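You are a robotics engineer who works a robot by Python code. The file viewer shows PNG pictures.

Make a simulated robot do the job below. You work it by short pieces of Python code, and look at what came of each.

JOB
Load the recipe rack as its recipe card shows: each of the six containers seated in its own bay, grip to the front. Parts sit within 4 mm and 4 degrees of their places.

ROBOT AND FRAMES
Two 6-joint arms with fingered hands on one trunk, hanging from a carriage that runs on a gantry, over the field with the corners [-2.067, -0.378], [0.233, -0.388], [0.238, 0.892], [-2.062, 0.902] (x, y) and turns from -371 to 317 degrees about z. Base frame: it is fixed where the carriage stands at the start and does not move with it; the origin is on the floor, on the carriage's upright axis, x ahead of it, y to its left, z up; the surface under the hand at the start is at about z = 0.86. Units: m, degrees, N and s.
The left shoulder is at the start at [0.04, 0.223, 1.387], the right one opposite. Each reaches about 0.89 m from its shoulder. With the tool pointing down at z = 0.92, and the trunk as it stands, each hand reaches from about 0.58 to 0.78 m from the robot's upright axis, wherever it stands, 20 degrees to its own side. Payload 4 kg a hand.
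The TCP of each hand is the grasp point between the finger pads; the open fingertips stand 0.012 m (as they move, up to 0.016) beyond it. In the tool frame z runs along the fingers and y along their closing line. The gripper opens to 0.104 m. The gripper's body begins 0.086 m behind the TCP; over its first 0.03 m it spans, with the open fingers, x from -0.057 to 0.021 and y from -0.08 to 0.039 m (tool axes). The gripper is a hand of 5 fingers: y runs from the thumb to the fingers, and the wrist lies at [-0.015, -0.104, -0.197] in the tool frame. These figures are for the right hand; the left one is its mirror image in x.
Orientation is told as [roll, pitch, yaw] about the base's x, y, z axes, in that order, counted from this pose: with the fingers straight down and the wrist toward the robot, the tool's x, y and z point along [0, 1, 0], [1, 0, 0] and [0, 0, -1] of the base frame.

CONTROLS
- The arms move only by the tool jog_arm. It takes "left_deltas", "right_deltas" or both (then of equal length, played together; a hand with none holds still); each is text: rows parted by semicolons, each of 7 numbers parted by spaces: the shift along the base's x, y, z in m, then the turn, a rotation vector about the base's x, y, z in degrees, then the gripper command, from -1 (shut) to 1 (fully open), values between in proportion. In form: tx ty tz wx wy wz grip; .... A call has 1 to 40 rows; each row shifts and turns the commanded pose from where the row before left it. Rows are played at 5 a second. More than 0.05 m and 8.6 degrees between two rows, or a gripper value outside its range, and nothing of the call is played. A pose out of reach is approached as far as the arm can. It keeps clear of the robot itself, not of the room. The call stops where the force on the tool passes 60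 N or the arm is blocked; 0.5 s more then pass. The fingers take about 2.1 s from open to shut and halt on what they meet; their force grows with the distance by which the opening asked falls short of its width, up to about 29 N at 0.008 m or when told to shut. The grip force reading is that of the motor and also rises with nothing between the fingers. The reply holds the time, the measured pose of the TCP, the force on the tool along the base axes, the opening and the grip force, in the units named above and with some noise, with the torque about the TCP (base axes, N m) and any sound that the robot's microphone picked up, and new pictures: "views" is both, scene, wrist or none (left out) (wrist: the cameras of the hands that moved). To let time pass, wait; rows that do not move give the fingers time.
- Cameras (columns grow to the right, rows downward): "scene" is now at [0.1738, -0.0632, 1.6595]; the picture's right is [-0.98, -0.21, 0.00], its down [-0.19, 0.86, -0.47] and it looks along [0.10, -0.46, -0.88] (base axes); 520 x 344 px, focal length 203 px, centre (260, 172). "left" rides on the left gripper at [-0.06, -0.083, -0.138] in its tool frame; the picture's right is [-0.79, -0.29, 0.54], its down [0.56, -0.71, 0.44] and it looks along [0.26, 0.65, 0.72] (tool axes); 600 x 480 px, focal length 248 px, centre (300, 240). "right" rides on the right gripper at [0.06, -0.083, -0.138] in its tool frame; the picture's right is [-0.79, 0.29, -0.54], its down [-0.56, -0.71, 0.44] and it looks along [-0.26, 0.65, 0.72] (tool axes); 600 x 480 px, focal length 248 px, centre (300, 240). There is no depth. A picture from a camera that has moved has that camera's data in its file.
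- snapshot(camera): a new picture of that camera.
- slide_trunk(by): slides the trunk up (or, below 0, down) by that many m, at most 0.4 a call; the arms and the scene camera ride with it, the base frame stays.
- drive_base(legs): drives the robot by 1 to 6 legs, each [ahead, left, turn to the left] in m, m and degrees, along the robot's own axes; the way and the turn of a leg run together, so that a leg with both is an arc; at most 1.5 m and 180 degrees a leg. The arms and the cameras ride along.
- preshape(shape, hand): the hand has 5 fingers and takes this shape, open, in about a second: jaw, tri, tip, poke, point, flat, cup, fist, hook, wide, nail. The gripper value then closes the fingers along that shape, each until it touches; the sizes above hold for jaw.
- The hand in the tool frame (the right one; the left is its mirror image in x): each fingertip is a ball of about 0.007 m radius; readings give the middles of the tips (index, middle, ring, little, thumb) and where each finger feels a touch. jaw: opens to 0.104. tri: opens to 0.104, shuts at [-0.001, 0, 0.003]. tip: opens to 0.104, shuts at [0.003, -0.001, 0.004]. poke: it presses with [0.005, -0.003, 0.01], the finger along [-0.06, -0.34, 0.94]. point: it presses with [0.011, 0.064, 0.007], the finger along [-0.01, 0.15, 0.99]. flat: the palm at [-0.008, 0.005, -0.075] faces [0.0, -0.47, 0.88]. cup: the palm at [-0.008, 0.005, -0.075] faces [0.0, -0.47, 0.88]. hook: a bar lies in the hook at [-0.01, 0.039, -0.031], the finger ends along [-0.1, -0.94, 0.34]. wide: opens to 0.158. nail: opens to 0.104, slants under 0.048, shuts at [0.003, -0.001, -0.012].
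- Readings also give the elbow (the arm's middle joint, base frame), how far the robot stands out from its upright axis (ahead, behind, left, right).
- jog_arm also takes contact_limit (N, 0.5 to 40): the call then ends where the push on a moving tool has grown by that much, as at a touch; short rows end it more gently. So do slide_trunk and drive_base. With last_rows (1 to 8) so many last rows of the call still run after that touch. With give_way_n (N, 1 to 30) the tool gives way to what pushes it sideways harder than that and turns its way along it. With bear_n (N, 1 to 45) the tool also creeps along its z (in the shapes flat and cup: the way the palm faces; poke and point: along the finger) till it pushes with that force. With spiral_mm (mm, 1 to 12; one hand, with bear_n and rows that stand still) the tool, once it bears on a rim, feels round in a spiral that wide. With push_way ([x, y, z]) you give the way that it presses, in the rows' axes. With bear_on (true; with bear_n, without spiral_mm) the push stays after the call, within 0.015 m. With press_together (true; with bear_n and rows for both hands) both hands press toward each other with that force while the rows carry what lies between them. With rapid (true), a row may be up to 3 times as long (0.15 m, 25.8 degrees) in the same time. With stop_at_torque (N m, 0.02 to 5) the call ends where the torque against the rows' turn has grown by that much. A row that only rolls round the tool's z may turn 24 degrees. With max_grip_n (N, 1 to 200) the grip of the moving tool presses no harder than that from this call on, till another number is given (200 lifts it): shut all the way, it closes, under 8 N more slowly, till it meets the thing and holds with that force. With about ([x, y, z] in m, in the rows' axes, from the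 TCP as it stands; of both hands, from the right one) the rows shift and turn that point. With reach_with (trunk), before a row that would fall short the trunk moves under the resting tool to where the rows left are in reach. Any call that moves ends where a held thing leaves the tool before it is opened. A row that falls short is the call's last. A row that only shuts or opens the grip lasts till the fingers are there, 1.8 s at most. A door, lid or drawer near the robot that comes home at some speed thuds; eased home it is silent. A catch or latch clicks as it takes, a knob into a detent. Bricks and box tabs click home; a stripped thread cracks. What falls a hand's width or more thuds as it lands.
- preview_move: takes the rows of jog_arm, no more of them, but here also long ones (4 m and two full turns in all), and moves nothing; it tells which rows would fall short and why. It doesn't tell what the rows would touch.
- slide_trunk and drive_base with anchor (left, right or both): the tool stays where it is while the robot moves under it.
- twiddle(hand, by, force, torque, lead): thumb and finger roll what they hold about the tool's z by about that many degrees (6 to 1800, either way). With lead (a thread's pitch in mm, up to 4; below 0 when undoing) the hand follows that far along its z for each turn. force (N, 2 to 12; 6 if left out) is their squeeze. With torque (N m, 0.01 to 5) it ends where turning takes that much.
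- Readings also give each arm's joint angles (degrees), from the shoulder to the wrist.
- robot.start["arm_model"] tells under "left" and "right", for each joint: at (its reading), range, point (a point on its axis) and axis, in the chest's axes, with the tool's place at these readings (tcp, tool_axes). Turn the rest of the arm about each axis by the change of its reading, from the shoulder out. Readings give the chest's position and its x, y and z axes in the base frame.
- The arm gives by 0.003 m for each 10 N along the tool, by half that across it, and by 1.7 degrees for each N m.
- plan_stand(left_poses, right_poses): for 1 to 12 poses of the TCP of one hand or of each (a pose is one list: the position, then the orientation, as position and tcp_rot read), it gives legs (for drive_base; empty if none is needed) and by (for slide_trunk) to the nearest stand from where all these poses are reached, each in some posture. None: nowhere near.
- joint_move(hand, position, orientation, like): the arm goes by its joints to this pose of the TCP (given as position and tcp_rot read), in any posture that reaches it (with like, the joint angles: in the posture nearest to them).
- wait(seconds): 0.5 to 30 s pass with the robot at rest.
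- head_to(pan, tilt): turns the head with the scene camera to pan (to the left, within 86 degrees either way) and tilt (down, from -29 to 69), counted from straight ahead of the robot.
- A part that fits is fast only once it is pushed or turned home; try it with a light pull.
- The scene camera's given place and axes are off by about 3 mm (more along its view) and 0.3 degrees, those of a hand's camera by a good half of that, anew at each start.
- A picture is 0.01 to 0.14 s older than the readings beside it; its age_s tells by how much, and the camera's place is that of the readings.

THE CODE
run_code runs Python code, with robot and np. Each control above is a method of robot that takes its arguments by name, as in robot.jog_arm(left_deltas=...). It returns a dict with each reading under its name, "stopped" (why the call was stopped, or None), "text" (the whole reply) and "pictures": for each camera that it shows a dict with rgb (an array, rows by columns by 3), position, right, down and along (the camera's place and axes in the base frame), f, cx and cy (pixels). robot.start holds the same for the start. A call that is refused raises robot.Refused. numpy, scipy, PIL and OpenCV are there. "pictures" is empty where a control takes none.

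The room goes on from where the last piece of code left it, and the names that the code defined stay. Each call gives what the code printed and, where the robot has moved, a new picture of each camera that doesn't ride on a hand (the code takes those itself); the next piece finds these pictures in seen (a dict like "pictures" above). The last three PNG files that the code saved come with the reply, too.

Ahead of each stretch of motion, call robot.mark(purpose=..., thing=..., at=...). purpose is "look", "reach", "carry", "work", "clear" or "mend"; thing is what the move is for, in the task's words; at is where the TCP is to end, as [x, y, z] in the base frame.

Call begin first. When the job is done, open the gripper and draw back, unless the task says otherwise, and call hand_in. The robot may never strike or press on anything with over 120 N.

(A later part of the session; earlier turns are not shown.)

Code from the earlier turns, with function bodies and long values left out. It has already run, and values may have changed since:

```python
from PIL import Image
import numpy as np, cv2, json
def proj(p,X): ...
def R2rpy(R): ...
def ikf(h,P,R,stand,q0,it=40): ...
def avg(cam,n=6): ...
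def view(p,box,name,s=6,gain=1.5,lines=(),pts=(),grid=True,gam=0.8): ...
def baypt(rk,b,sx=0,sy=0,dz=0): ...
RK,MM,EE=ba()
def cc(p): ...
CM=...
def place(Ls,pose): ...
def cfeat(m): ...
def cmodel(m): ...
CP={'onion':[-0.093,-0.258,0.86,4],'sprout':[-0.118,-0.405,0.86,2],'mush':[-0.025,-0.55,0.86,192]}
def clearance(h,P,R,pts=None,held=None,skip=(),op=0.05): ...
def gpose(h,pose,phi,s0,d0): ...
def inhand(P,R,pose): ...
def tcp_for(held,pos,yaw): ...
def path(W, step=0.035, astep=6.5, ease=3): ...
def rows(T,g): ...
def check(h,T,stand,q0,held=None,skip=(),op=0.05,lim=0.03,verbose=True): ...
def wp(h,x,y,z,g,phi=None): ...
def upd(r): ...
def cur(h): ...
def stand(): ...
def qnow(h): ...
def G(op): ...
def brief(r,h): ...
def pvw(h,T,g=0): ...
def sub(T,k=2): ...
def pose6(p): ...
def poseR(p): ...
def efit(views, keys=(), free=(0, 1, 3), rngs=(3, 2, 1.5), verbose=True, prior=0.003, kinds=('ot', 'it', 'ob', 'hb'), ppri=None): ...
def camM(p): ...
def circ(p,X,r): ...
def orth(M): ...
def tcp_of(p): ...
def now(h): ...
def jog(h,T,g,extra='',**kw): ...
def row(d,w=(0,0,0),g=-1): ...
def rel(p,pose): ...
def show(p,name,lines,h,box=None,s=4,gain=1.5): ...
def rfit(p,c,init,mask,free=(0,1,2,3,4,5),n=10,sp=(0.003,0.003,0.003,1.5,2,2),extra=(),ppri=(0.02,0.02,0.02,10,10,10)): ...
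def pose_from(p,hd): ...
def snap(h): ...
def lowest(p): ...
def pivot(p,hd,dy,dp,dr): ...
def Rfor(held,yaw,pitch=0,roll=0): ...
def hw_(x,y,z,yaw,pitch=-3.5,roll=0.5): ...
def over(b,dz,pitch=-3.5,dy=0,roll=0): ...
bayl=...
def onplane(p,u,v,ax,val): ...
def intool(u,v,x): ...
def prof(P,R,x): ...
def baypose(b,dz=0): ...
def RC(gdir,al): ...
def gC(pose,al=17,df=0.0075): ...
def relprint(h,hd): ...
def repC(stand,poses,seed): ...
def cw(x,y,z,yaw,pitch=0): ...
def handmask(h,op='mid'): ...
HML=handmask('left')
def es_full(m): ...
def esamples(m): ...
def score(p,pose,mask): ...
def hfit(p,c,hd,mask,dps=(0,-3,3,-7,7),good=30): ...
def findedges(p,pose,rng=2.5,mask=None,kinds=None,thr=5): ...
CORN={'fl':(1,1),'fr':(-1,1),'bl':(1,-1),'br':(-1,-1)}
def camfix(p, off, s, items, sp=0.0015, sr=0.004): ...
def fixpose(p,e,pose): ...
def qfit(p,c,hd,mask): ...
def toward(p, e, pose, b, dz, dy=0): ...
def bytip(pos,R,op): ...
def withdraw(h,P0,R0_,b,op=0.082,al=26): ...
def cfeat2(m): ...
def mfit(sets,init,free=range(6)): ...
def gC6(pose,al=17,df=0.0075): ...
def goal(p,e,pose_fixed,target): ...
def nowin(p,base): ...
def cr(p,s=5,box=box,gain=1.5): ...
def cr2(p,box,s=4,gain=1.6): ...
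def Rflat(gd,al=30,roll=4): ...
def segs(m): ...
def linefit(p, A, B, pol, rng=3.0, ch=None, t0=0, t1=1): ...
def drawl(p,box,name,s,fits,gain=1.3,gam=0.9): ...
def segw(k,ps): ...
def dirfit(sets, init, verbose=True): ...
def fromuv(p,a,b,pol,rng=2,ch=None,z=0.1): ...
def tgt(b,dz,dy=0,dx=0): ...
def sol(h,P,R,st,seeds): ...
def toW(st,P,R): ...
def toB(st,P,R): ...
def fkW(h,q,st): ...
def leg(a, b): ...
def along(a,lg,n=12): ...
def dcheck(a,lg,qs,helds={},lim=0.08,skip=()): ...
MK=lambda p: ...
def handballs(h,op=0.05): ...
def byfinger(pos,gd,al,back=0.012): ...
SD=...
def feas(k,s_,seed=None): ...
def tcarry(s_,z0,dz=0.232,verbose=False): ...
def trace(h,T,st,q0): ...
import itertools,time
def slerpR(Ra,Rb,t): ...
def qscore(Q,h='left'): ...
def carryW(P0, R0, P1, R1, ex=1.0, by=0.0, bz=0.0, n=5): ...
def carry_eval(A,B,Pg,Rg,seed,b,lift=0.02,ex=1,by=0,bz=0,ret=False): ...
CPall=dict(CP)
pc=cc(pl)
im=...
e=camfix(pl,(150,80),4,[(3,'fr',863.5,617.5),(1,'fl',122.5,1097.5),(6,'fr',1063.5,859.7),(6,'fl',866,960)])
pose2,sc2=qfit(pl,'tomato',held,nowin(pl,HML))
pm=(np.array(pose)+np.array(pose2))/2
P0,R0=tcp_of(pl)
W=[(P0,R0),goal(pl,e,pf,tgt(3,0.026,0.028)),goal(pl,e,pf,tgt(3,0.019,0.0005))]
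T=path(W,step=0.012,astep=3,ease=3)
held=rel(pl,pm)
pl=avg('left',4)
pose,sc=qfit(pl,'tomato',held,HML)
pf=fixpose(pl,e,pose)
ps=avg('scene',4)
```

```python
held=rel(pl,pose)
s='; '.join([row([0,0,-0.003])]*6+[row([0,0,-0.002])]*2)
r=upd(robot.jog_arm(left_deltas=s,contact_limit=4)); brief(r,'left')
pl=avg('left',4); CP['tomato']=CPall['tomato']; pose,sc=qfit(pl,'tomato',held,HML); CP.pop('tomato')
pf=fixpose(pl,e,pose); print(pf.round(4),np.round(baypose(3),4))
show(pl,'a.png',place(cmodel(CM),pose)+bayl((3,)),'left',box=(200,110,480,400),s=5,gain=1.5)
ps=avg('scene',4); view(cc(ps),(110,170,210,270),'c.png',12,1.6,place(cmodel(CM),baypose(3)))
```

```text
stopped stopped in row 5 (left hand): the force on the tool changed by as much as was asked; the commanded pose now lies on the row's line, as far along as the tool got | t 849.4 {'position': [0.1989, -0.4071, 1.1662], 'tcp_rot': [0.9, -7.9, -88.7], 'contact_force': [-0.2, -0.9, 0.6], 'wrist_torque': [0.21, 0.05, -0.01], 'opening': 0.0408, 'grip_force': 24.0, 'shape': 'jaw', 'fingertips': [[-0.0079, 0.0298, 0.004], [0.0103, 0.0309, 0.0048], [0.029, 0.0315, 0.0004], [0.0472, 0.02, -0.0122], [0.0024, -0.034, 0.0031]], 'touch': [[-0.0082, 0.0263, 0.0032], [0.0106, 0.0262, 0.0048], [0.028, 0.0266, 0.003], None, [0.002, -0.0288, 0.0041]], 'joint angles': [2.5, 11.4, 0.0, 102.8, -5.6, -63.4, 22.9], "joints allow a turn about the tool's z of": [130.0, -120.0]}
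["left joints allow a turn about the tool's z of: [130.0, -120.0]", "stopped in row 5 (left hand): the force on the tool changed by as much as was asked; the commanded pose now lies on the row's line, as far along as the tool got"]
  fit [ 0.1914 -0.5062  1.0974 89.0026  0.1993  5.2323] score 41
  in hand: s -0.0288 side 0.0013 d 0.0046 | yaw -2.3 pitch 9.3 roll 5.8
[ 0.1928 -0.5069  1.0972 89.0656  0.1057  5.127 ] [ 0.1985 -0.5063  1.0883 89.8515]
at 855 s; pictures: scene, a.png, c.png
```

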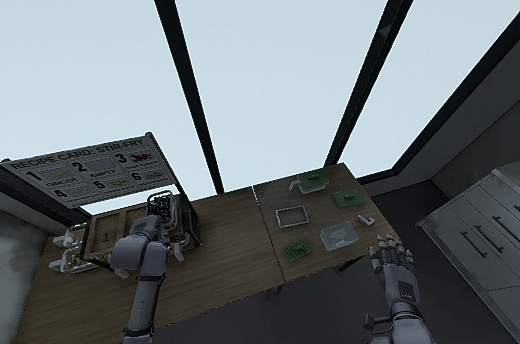

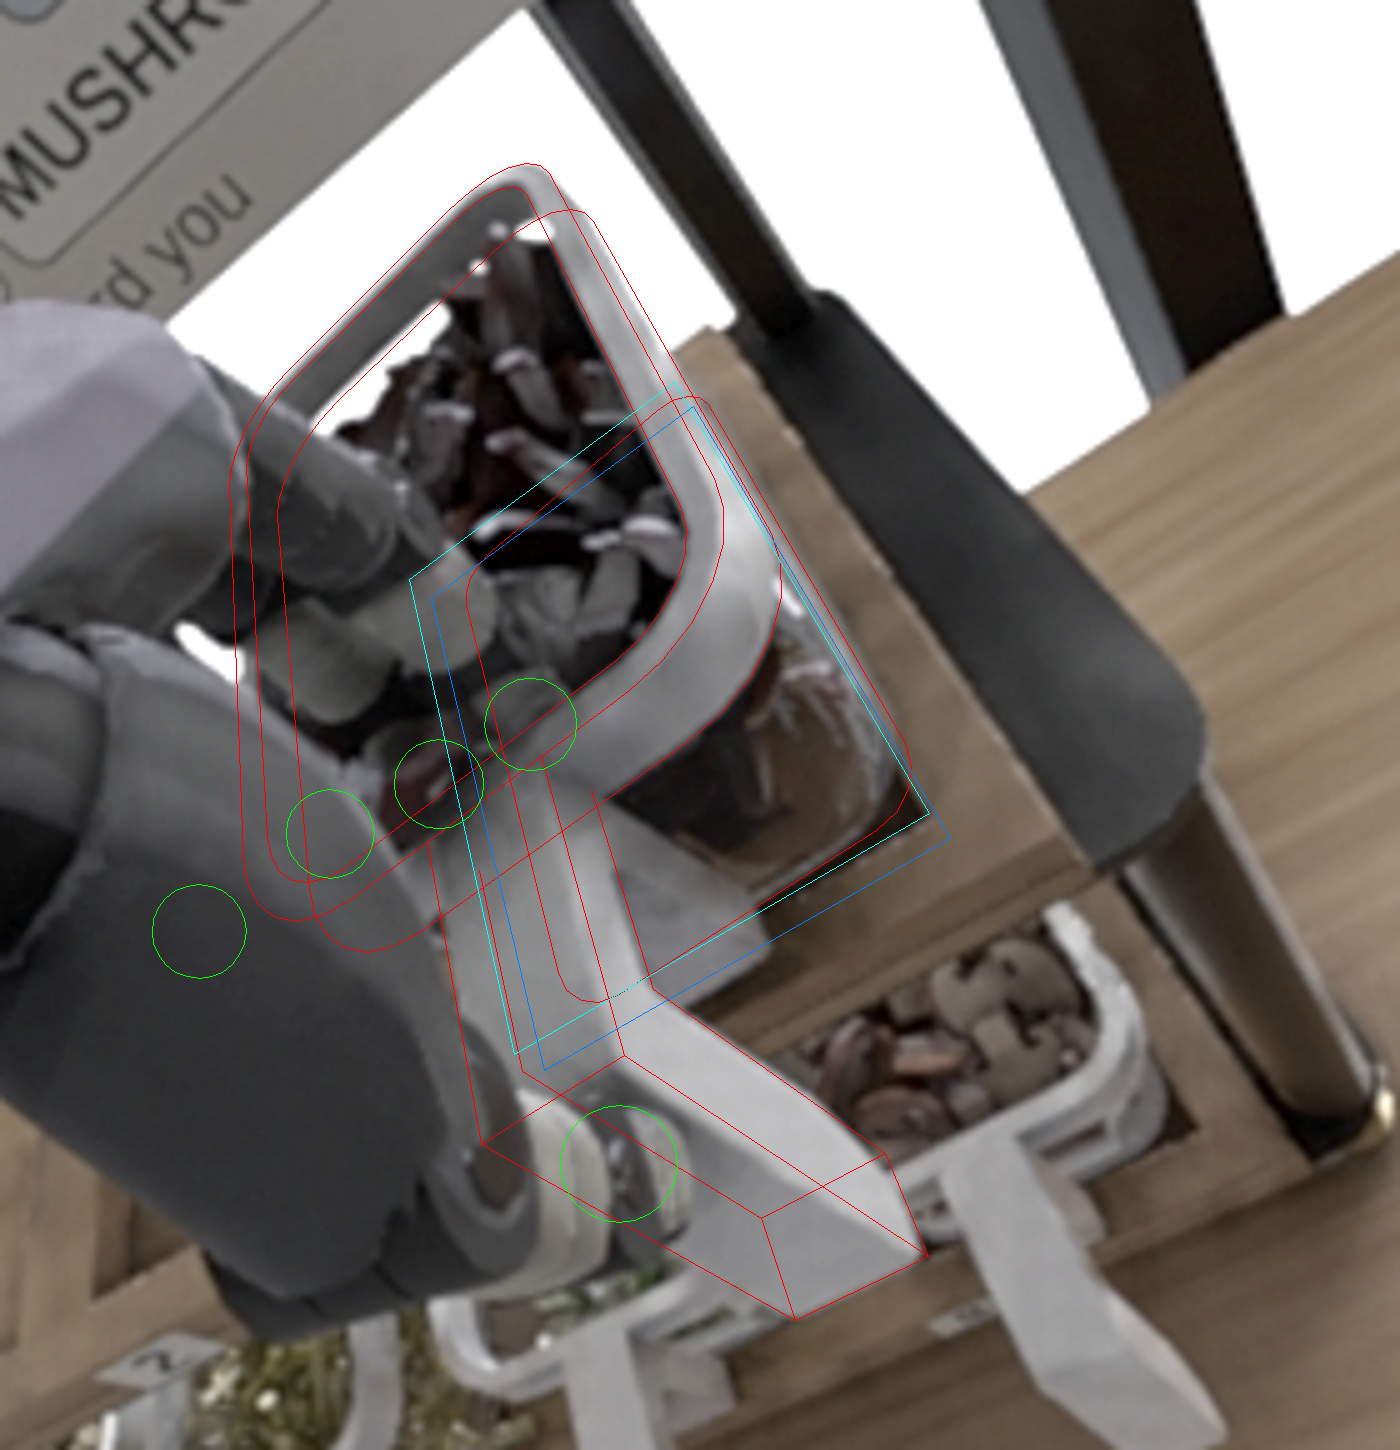

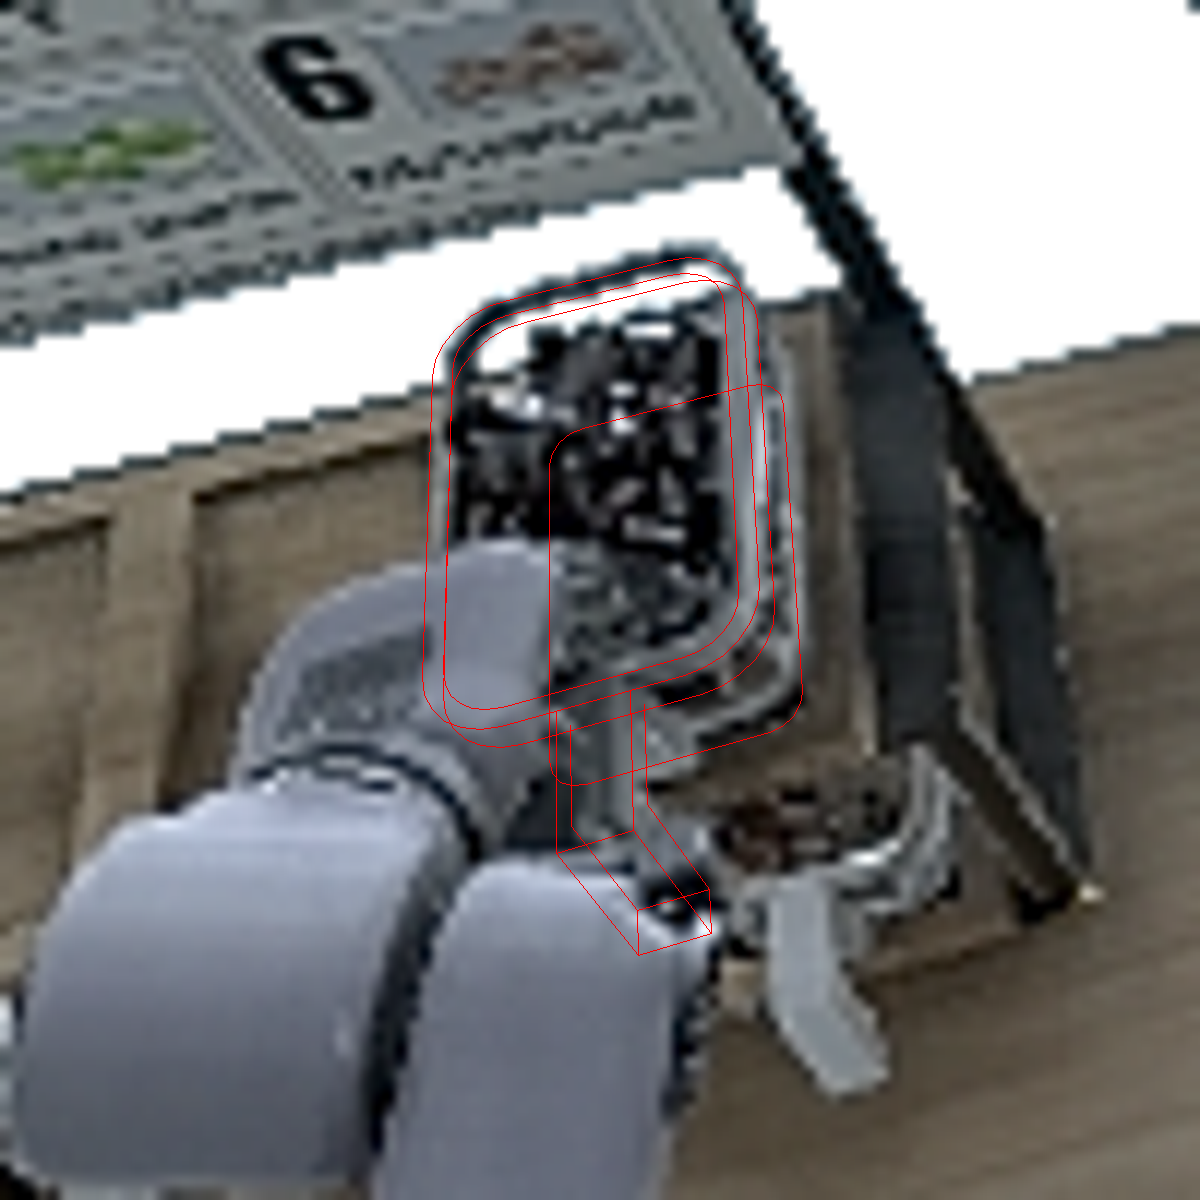

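```python
F=[];Tq=[]
for i in range(3):
    r=upd(robot.wait(seconds=0.5)); F.append(r['left_mean force']); Tq.append(r['left_wrist_torque'])
print(F,Tq,r['left_position'])
pl=avg('left',6)
Image.fromarray(cr2(pl,(310,200,400,320),12,1.9)).save('a.png')
pr=avg('right',4); print(proj(pr,np.array(baypose(3)[:3])))
Image.fromarray(cr2(pr,(0,0,600,480),2,1.5)).save('b.png')
```

```text
[[-0.01, -0.13, -1.04], [-0.32, 0.21, -0.74], [0.12, -0.14, -1.08]] [[0.23, 0.07, 0.01], [0.2, 0.06, -0.01], [0.2, 0.09, 0.0]] [0.1991, -0.4072, 1.1663]
[[-4280.5404 -1679.9617]]
at 868 s; pictures: scene, a.png, b.png
```

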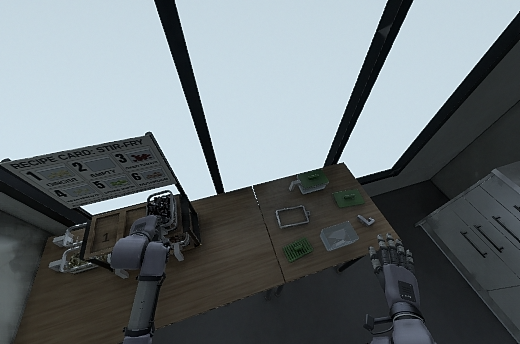

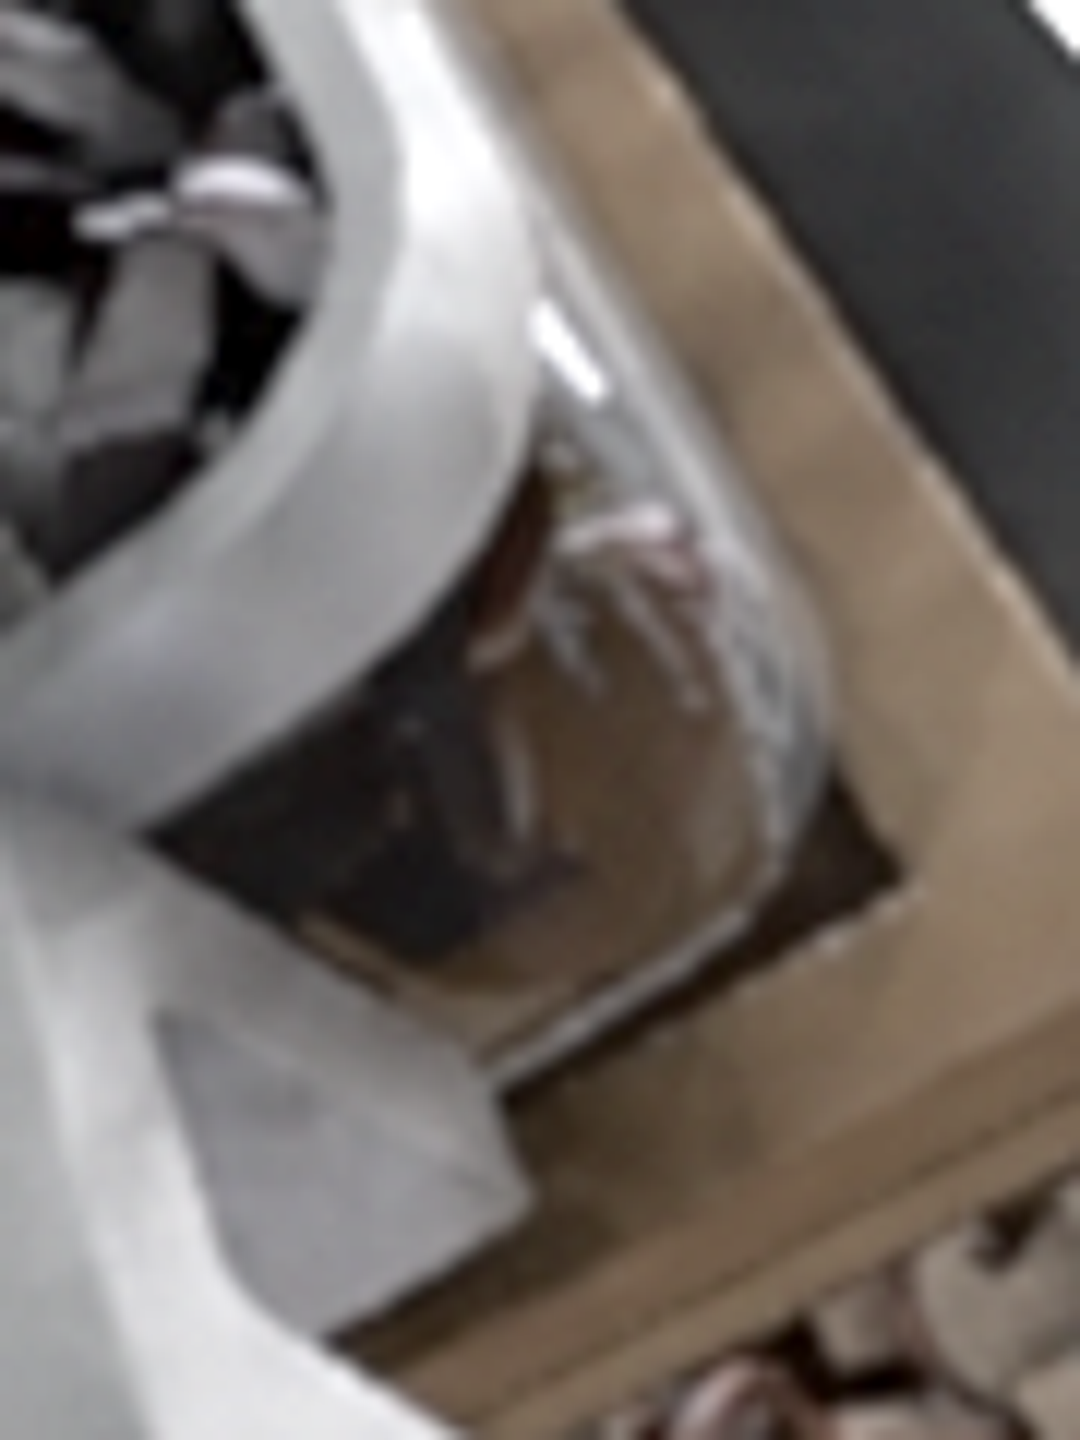

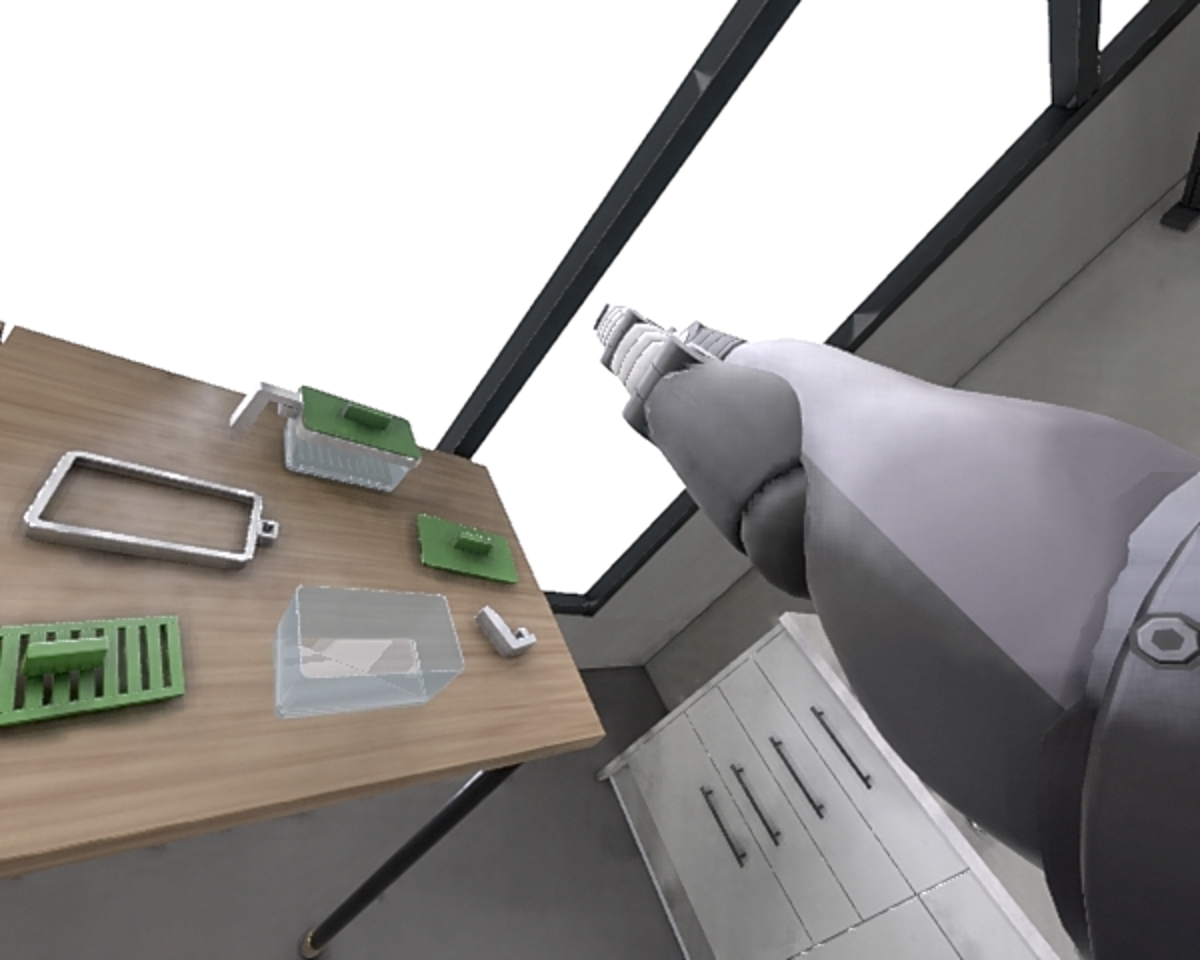

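```python
pc=cc(pl)
pts=[(3,'fr'),(2,'fl'),(6,'fr')]
ims=[];offs=[]
for b,c in pts:
    uv=proj(pc,baypt(RK,b,*CORN[c]))[0]; o=(uv.round()-12).astype(int); offs.append(o); print(b,c,uv,o,(uv-o)*20)
    ims.append(cr2(pl,(o[0],o[1],o[0]+24,o[1]+24),20,1.9))
Image.fromarray(np.concatenate(ims,1)).save('a.png')
CP['tomato']=CPall['tomato']; hd=rel(pl,pose); pose,sc=qfit(pl,'tomato',hd,HML); pose2=rfit(pc,'tomato',pose,HML,n=6,sp=(0.001,0.001,0.001,0.7,0.7,1)); CP.pop('tomato')
```

```text
3 fr [386.0753 272.6742] [374 261] [241.5066 233.4842]
2 fl [219.9335 368.9365] [208 357] [238.6693 238.73  ]
6 fr [440.049  335.1367] [428 323] [240.9799 242.733 ]
  fit [ 0.1917 -0.5061  1.0972 89.0724  0.1286  5.2298] score 41
  in hand: s -0.0287 side 0.0013 d 0.0044 | yaw -2.3 pitch 9.3 roll 5.9
  fit tomato [ 0.1916 -0.5061  1.0972 89.0416  0.1305  5.2522] score 41
at 868 s; pictures: a.png
```

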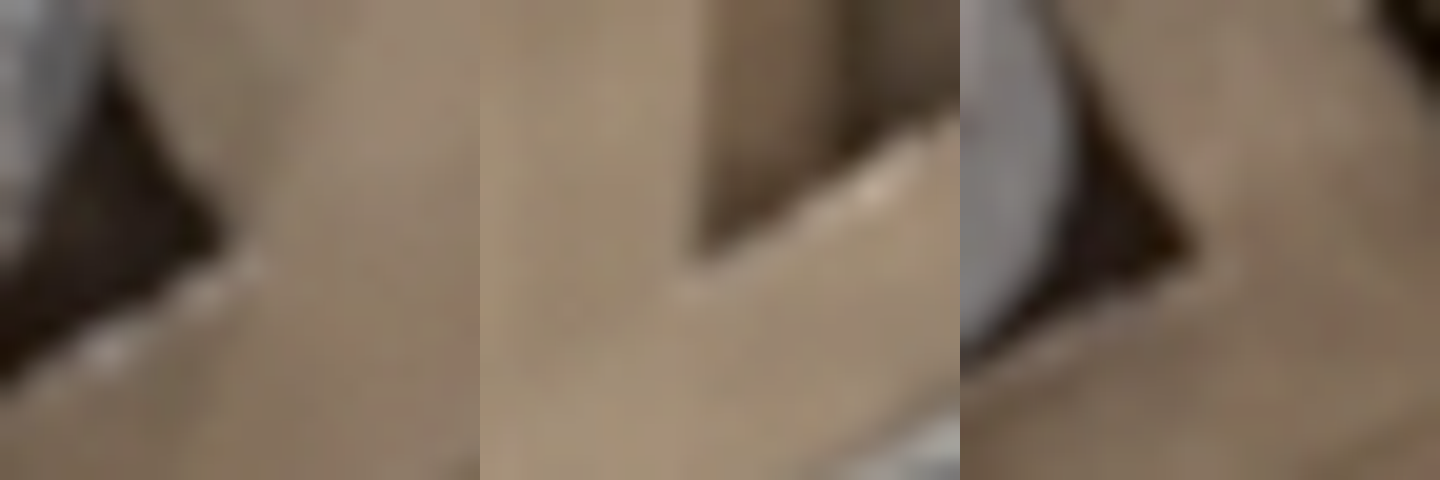

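```python
e=camfix(pl,(0,0),1,[(3,'fr',385.9,273.35),(2,'fl',218.6,370.75),(6,'fr',440.25,335.9)])
pf=fixpose(pl,e,pose); print(pf.round(4))
P0,R0=tcp_of(pl); bp=baypose(3)
W=[(P0,R0),goal(pl,e,pf,[bp[0]+0.0005,bp[1],1.0978,bp[3],0,3.0]),goal(pl,e,pf,[bp[0]+0.0005,bp[1],1.0945,bp[3],0,0.0]),goal(pl,e,pf,[bp[0]+0.0002,bp[1],1.0865,bp[3],0,0.0])]
T=path(W,step=0.0025,astep=1.2,ease=1); print(len(T)); print(np.array([t[0] for t in T]))
robot.mark(purpose='carry',thing='dried tomato container',at=[float(x) for x in T[-1][0].round(4)])
held=rel(pl,pose)
r=jog('left',T,-1,contact_limit=4)
pl=avg('left',4); CP['tomato']=CPall['tomato']; pose,sc=qfit(pl,'tomato',held,HML); CP.pop('tomato')
pf=fixpose(pl,e,pose); print(pf.round(4),np.round(baypose(3),4))
show(pl,'a.png',place(cmodel(CM),pose)+bayl((3,)),'left',box=(200,110,480,400),s=5,gain=1.5)
ps=avg('scene',4); view(cc(ps),(110,170,210,270),'c.png',12,1.6,place(cmodel(CM),baypose(3)))
```

```text
camfix [ 0.     -0.0011 -0.0011] [-0.0229  0.0173 -0.151 ] rms px 0.13
[ 0.1911 -0.5075  1.0961 88.9214  0.1518  5.2468]
11
[[ 0.1983 -0.4067  1.1667]
 [ 0.1993 -0.4065  1.1673]
 [ 0.2011 -0.4059  1.1683]
 [ 0.2018 -0.4056  1.1687]
 [ 0.201  -0.4056  1.1683]
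 [ 0.1995 -0.4056  1.1673]
 [ 0.1982 -0.4056  1.1655]
 [ 0.198  -0.4056  1.1632]
 [ 0.1979 -0.4056  1.1609]
 [ 0.1979 -0.4056  1.1586]
 [ 0.1979 -0.4056  1.1575]]
stopped stopped in row 10 (left hand): the force on the tool changed by as much as was asked; the commanded pose now lies on the row's line, as far along as the tool got | t 871.5 {'position': [0.1978, -0.4064, 1.1601], 'tcp_rot': [6.2, -7.9, -88.5], 'contact_force': [-0.3, 0.2, -1.7], 'wrist_torque': [0.23, 0.01, -0.01], 'opening': 0.0406, 'grip_force': 24.3, 'shape': 'jaw', 'fingertips': [[-0.0079, 0.0298, 0.004], [0.0103, 0.0317, 0.0062], [0.029, 0.0315, 0.0004], [0.0472, 0.02, -0.0122], [0.0035, -0.0334, 0.0032]], 'touch': [[-0.008, 0.0263, 0.0037], [0.0103, 0.0267, 0.0045], [0.0274, 0.027, 0.0035], None, [0.0018, -0.0294, 0.0033]], 'joint angles': [3.4, 7.7, 0.0, 100.3, -13.5, -63.4, 21.4], "joints allow a turn about the tool's z of": [130.0, -120.0]}
["left joints allow a turn about the tool's z of: [130.0, -120.0]", "stopped in row 10 (left hand): the force on the tool changed by as much as was asked; the commanded pose now lies on the row's line, as far along as the tool got"]
  at [ 0.198  -0.4048  1.1611] [  6.142   -7.9239 -88.4849] off [0.0001 0.0008 0.0036] [-0.0054  0.1526  0.1272]
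  fit [ 0.198  -0.5039  1.0902 89.6903 -0.3126  0.8502] score 43
  in hand: s -0.0286 side 0.0017 d 0.0039 | yaw -2.7 pitch 9.0 roll 6.5
[ 0.1975 -0.5053  1.0891 89.5393 -0.2896  0.8674] [ 0.1985 -0.5063  1.0883 89.8515]
at 878 s; pictures: scene, a.png, c.png
```

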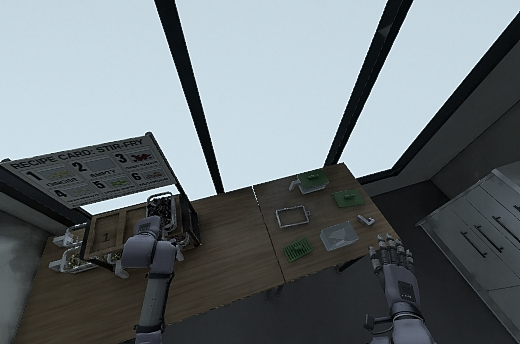

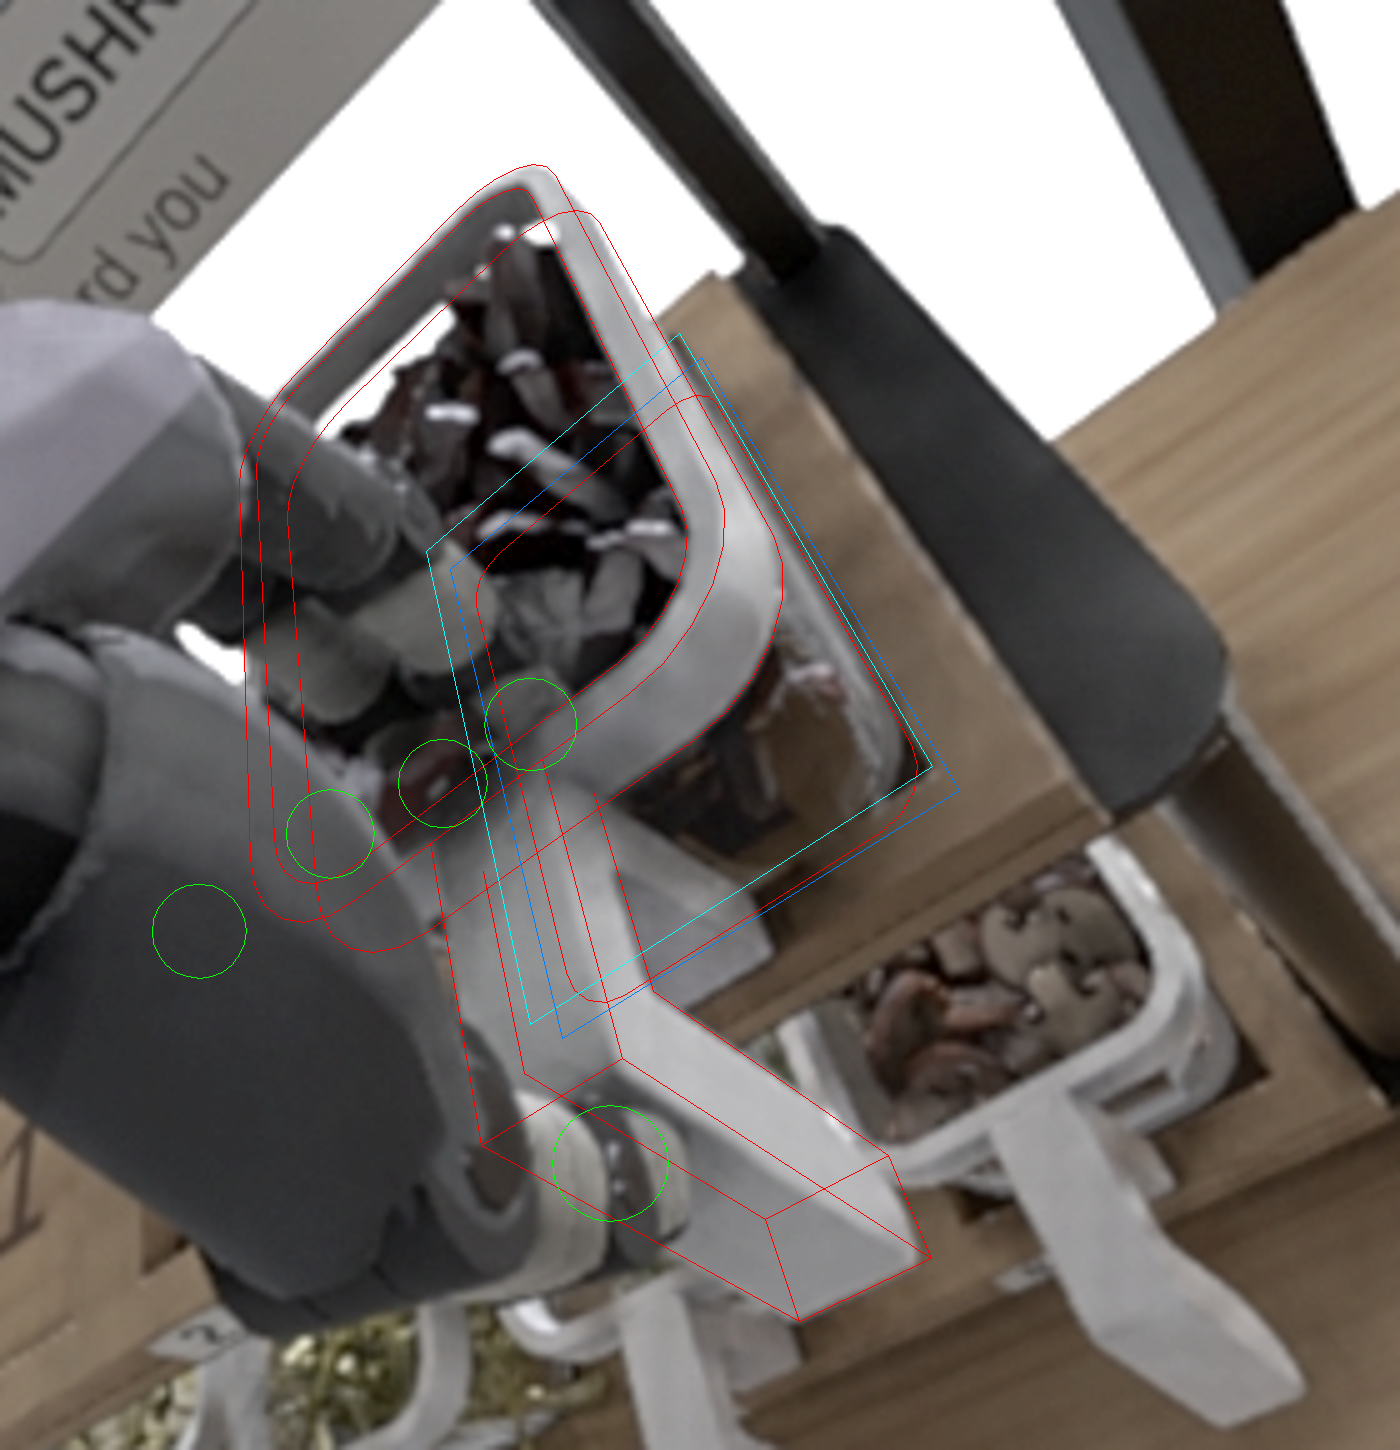

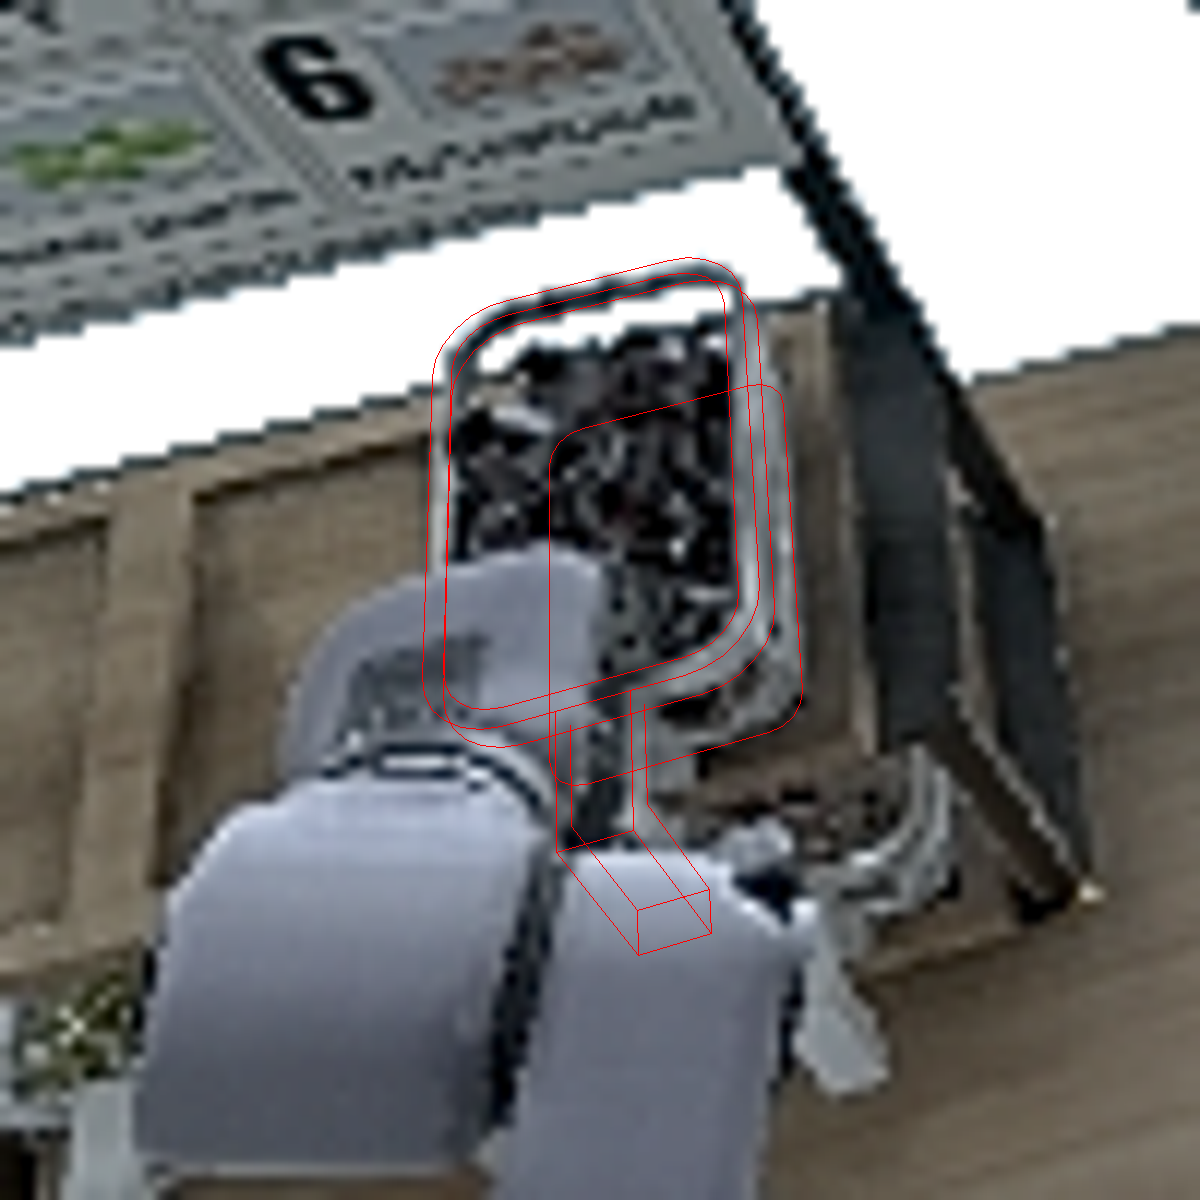

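```python
held=rel(pl,pose)
s='; '.join([row([0,-0.0003,-0.001])]*2+[row([0,0,0])]*3)
r=upd(robot.jog_arm(left_deltas=s,contact_limit=6)); brief(r,'left')
pl=avg('left',4); CP['tomato']=CPall['tomato']; pose,sc=qfit(pl,'tomato',held,HML); CP.pop('tomato')
pf=fixpose(pl,e,pose); print(pf.round(4),np.round(baypose(3),4))
```

```text
stopped None | t 883.5 {'position': [0.1983, -0.4069, 1.1591], 'tcp_rot': [6.2, -8.0, -88.5], 'contact_force': [0.9, 1.5, 2.6], 'mean force': [0.35, 1.36, 2.41], 'wrist_torque': [0.23, 0.01, 0.01], 'opening': 0.0406, 'grip_force': 23.5, 'shape': 'jaw', 'fingertips': [[-0.0079, 0.0298, 0.004], [0.0097, 0.0314, 0.0052], [0.029, 0.0315, 0.0004], [0.0472, 0.02, -0.0122], [0.0035, -0.0334, 0.0032]], 'touch': [[-0.0076, 0.0261, 0.0038], [0.0102, 0.0254, 0.0054], [0.0278, 0.0267, 0.003], None, [0.0022, -0.0282, 0.004]], 'joint angles': [3.5, 7.7, 0.0, 100.1, -13.6, -63.2, 21.4], "joints allow a turn about the tool's z of": [130.0, -130.0]}
["left joints allow a turn about the tool's z of: [130.0, -130.0]"]
  fit [ 0.1974 -0.5057  1.0891 89.525  -0.1747  0.7497] score 43
  in hand: s -0.0287 side 0.0017 d 0.0041 | yaw -2.8 pitch 9.0 roll 6.5
[ 0.1969 -0.5071  1.088  89.374  -0.1516  0.7668] [ 0.1985 -0.5063  1.0883 89.8515]
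at 886 s; pictures: scene
```

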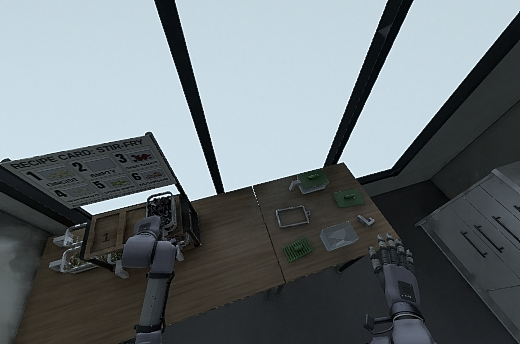

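```python
robot.mark(purpose='clear',thing='dried tomato container',at=[0.198,-0.40,1.20])
r=upd(robot.jog_arm(left_deltas=row([0,0,0],(0,0,0),G(0.069))+'; '+row([0,0,0],(0,0,0),G(0.069))+'; '+row([0,0,0],(0,0,0),G(0.069)))); brief(r,'left')
pl=avg('left',5); CP['tomato']=CPall['tomato']; pose=rfit(cc(pl),'tomato',pose,HML,n=6,sp=(0.001,0.001,0.001,0.7,0.7,1)); CP.pop('tomato')
pf=fixpose(pl,e,pose); print(pf.round(4),np.round(baypose(3),4))
show(pl,'a.png',place(cmodel(CM),pose)+bayl((3,)),'left',box=(200,110,480,400),s=5,gain=1.5)
```

```text
stopped None | t 889.0 {'position': [0.1975, -0.4059, 1.1599], 'tcp_rot': [6.2, -8.0, -88.5], 'contact_force': [1.2, -0.3, 0.0], 'mean force': [0.23, 0.23, 0.15], 'wrist_torque': [-0.02, -0.01, 0.03], 'opening': 0.07, 'grip_force': 0.1, 'shape': 'jaw', 'fingertips': [[-0.0084, 0.0408, 0.0041], [0.0098, 0.0415, 0.0041], [0.03, 0.0415, 0.0002], [0.0515, 0.0421, -0.013], [-0.0002, -0.0431, 0.0035]], 'joint angles': [3.5, 7.6, 0.0, 100.2, -13.7, -63.3, 21.4], "joints allow a turn about the tool's z of": [130.0, -120.0]}
["left joints allow a turn about the tool's z of: [130.0, -120.0]"]
  fit tomato [ 0.1986 -0.5066  1.0894 90.1087 -0.6254  0.4821] score 40
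[ 0.198  -0.508   1.0884 89.9575 -0.6025  0.4995] [ 0.1985 -0.5063  1.0883 89.8515]
at 892 s; pictures: scene, a.png
```

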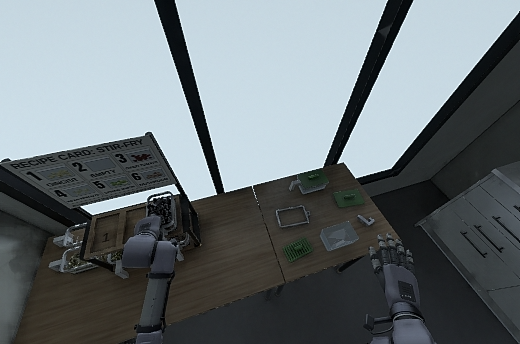

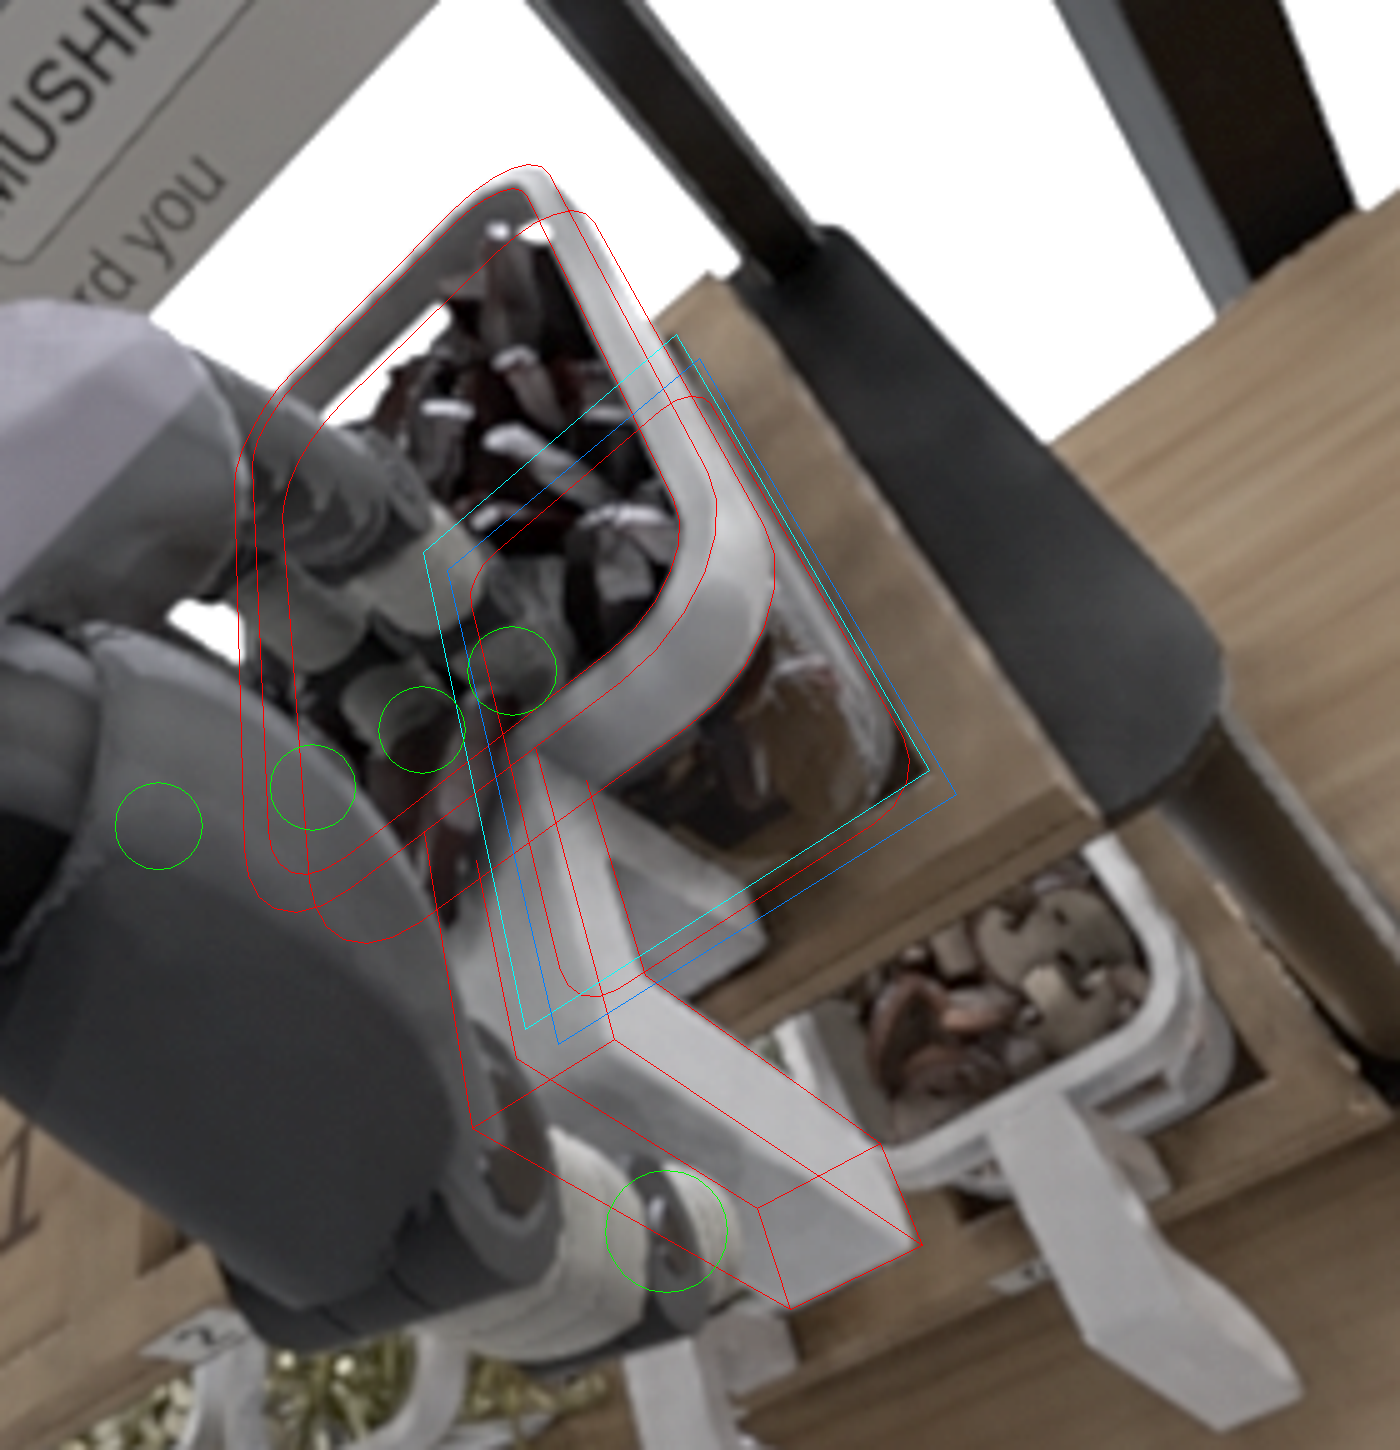

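```python
CP['tomato']=list(baypose(3)); eT=e
Pg,Rg,wd=gC(CP['ginger'],-7,0.016); print(Pg,wd)
held=inhand(Pg,Rg,CP['ginger'])
def gW(P0,R0,P1,R1,ex,by,bz,n=6):
    return carryW(P0,R0,P1,R1,ex,by,bz,n)
out=[]; t0=time.time()
for x,y,h,z1,z2 in itertools.product((0.16,0.22),(-0.02,0.04,0.09),(-98,-105,-112),(1.36,1.387),(1.62,)):
    A=[x,y,h,z1]; qa,e_,pts,m=ikf('left',Pg,Rg,A,SD['Gp'])
    if e_>1e-3 or qscore(qa[None])<5: continue
    qa,e_,pts,m=ikf('left',Pg+[0,0,0.03-(z2-z1-0.233)],Rg,A,qa); B=[x,y,h,z2]
    P0,R0=fkW('left',qa,B); P1,R1=over(1,0.034,0,0.07)
    for ex in (1,1.5,2):
        T=path(gW(P0,R0,P1,R1,ex,0,0.005),step=0.03,astep=5.5,ease=2)+[over(1,0.018,0,0),over(1,0,0,0)]
        Q,mg,er,xm=trace('left',T,B,qa)
        if er<1e-3: out.append((round(qscore(Q)),A,ex,qa.round().astype(int).tolist(),Q.min(0).round().astype(int).tolist(),Q.max(0).round().astype(int).tolist(),round(xm,3)))
for o in sorted(out,key=lambda o:-o[0])[:25]: print(o)
print(time.time()-t0)
```

```text
[ 0.7285 -0.5187  0.9255] 0.05556900512684866
(5, [0.22, 0.04, -98, 1.36], 1, [52, 39, 0, 27, 50, -98, -114], [-15, -7, 0, 27, -9, -100, -114], [52, 53, 0, 132, 75, -66, 6], np.float64(0.705))
(5, [0.22, 0.04, -98, 1.36], 1.5, [52, 39, 0, 27, 50, -98, -114], [-15, -7, 0, 27, -9, -101, -114], [52, 51, 0, 133, 76, -69, 6], np.float64(0.7))
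(5, [0.22, 0.04, -98, 1.36], 2, [52, 39, 0, 27, 50, -98, -114], [-15, -7, 0, 27, -9, -101, -114], [52, 50, 0, 133, 76, -72, 6], np.float64(0.695))
(0, [0.22, -0.02, -98, 1.36], 1, [22, 49, 0, 65, 75, -99, -96], [-36, -12, 0, 65, -11, -99, -96], [22, 76, 0, 140, 88, -39, 14], np.float64(0.769))
(0, [0.22, -0.02, -98, 1.36], 1.5, [22, 49, 0, 65, 75, -99, -96], [-33, -12, 0, 65, -11, -99, -96], [22, 72, 0, 140, 88, -44, 8], np.float64(0.763))
(0, [0.22, -0.02, -98, 1.36], 2, [22, 49, 0, 65, 75, -99, -96], [-31, -12, 0, 65, -11, -99, -96], [22, 69, 0, 140, 87, -49, 4], np.float64(0.758))
(0, [0.22, -0.02, -98, 1.387], 1, [22, 49, 0, 65, 75, -99, -96], [-36, -12, 0, 65, -11, -99, -96], [22, 76, 0, 140, 88, -39, 14], np.float64(0.769))
(0, [0.22, -0.02, -98, 1.387], 1.5, [22, 49, 0, 65, 75, -99, -96], [-33, -12, 0, 65, -11, -99, -96], [22, 72, 0, 140, 88, -44, 8], np.float64(0.763))
(0, [0.22, -0.02, -98, 1.387], 2, [22, 49, 0, 65, 75, -99, -96], [-31, -12, 0, 65, -11, -99, -96], [22, 69, 0, 140, 87, -49, 4], np.float64(0.758))
3.4751598834991455
at 892 s; pictures: none, as the robot has not moved
```

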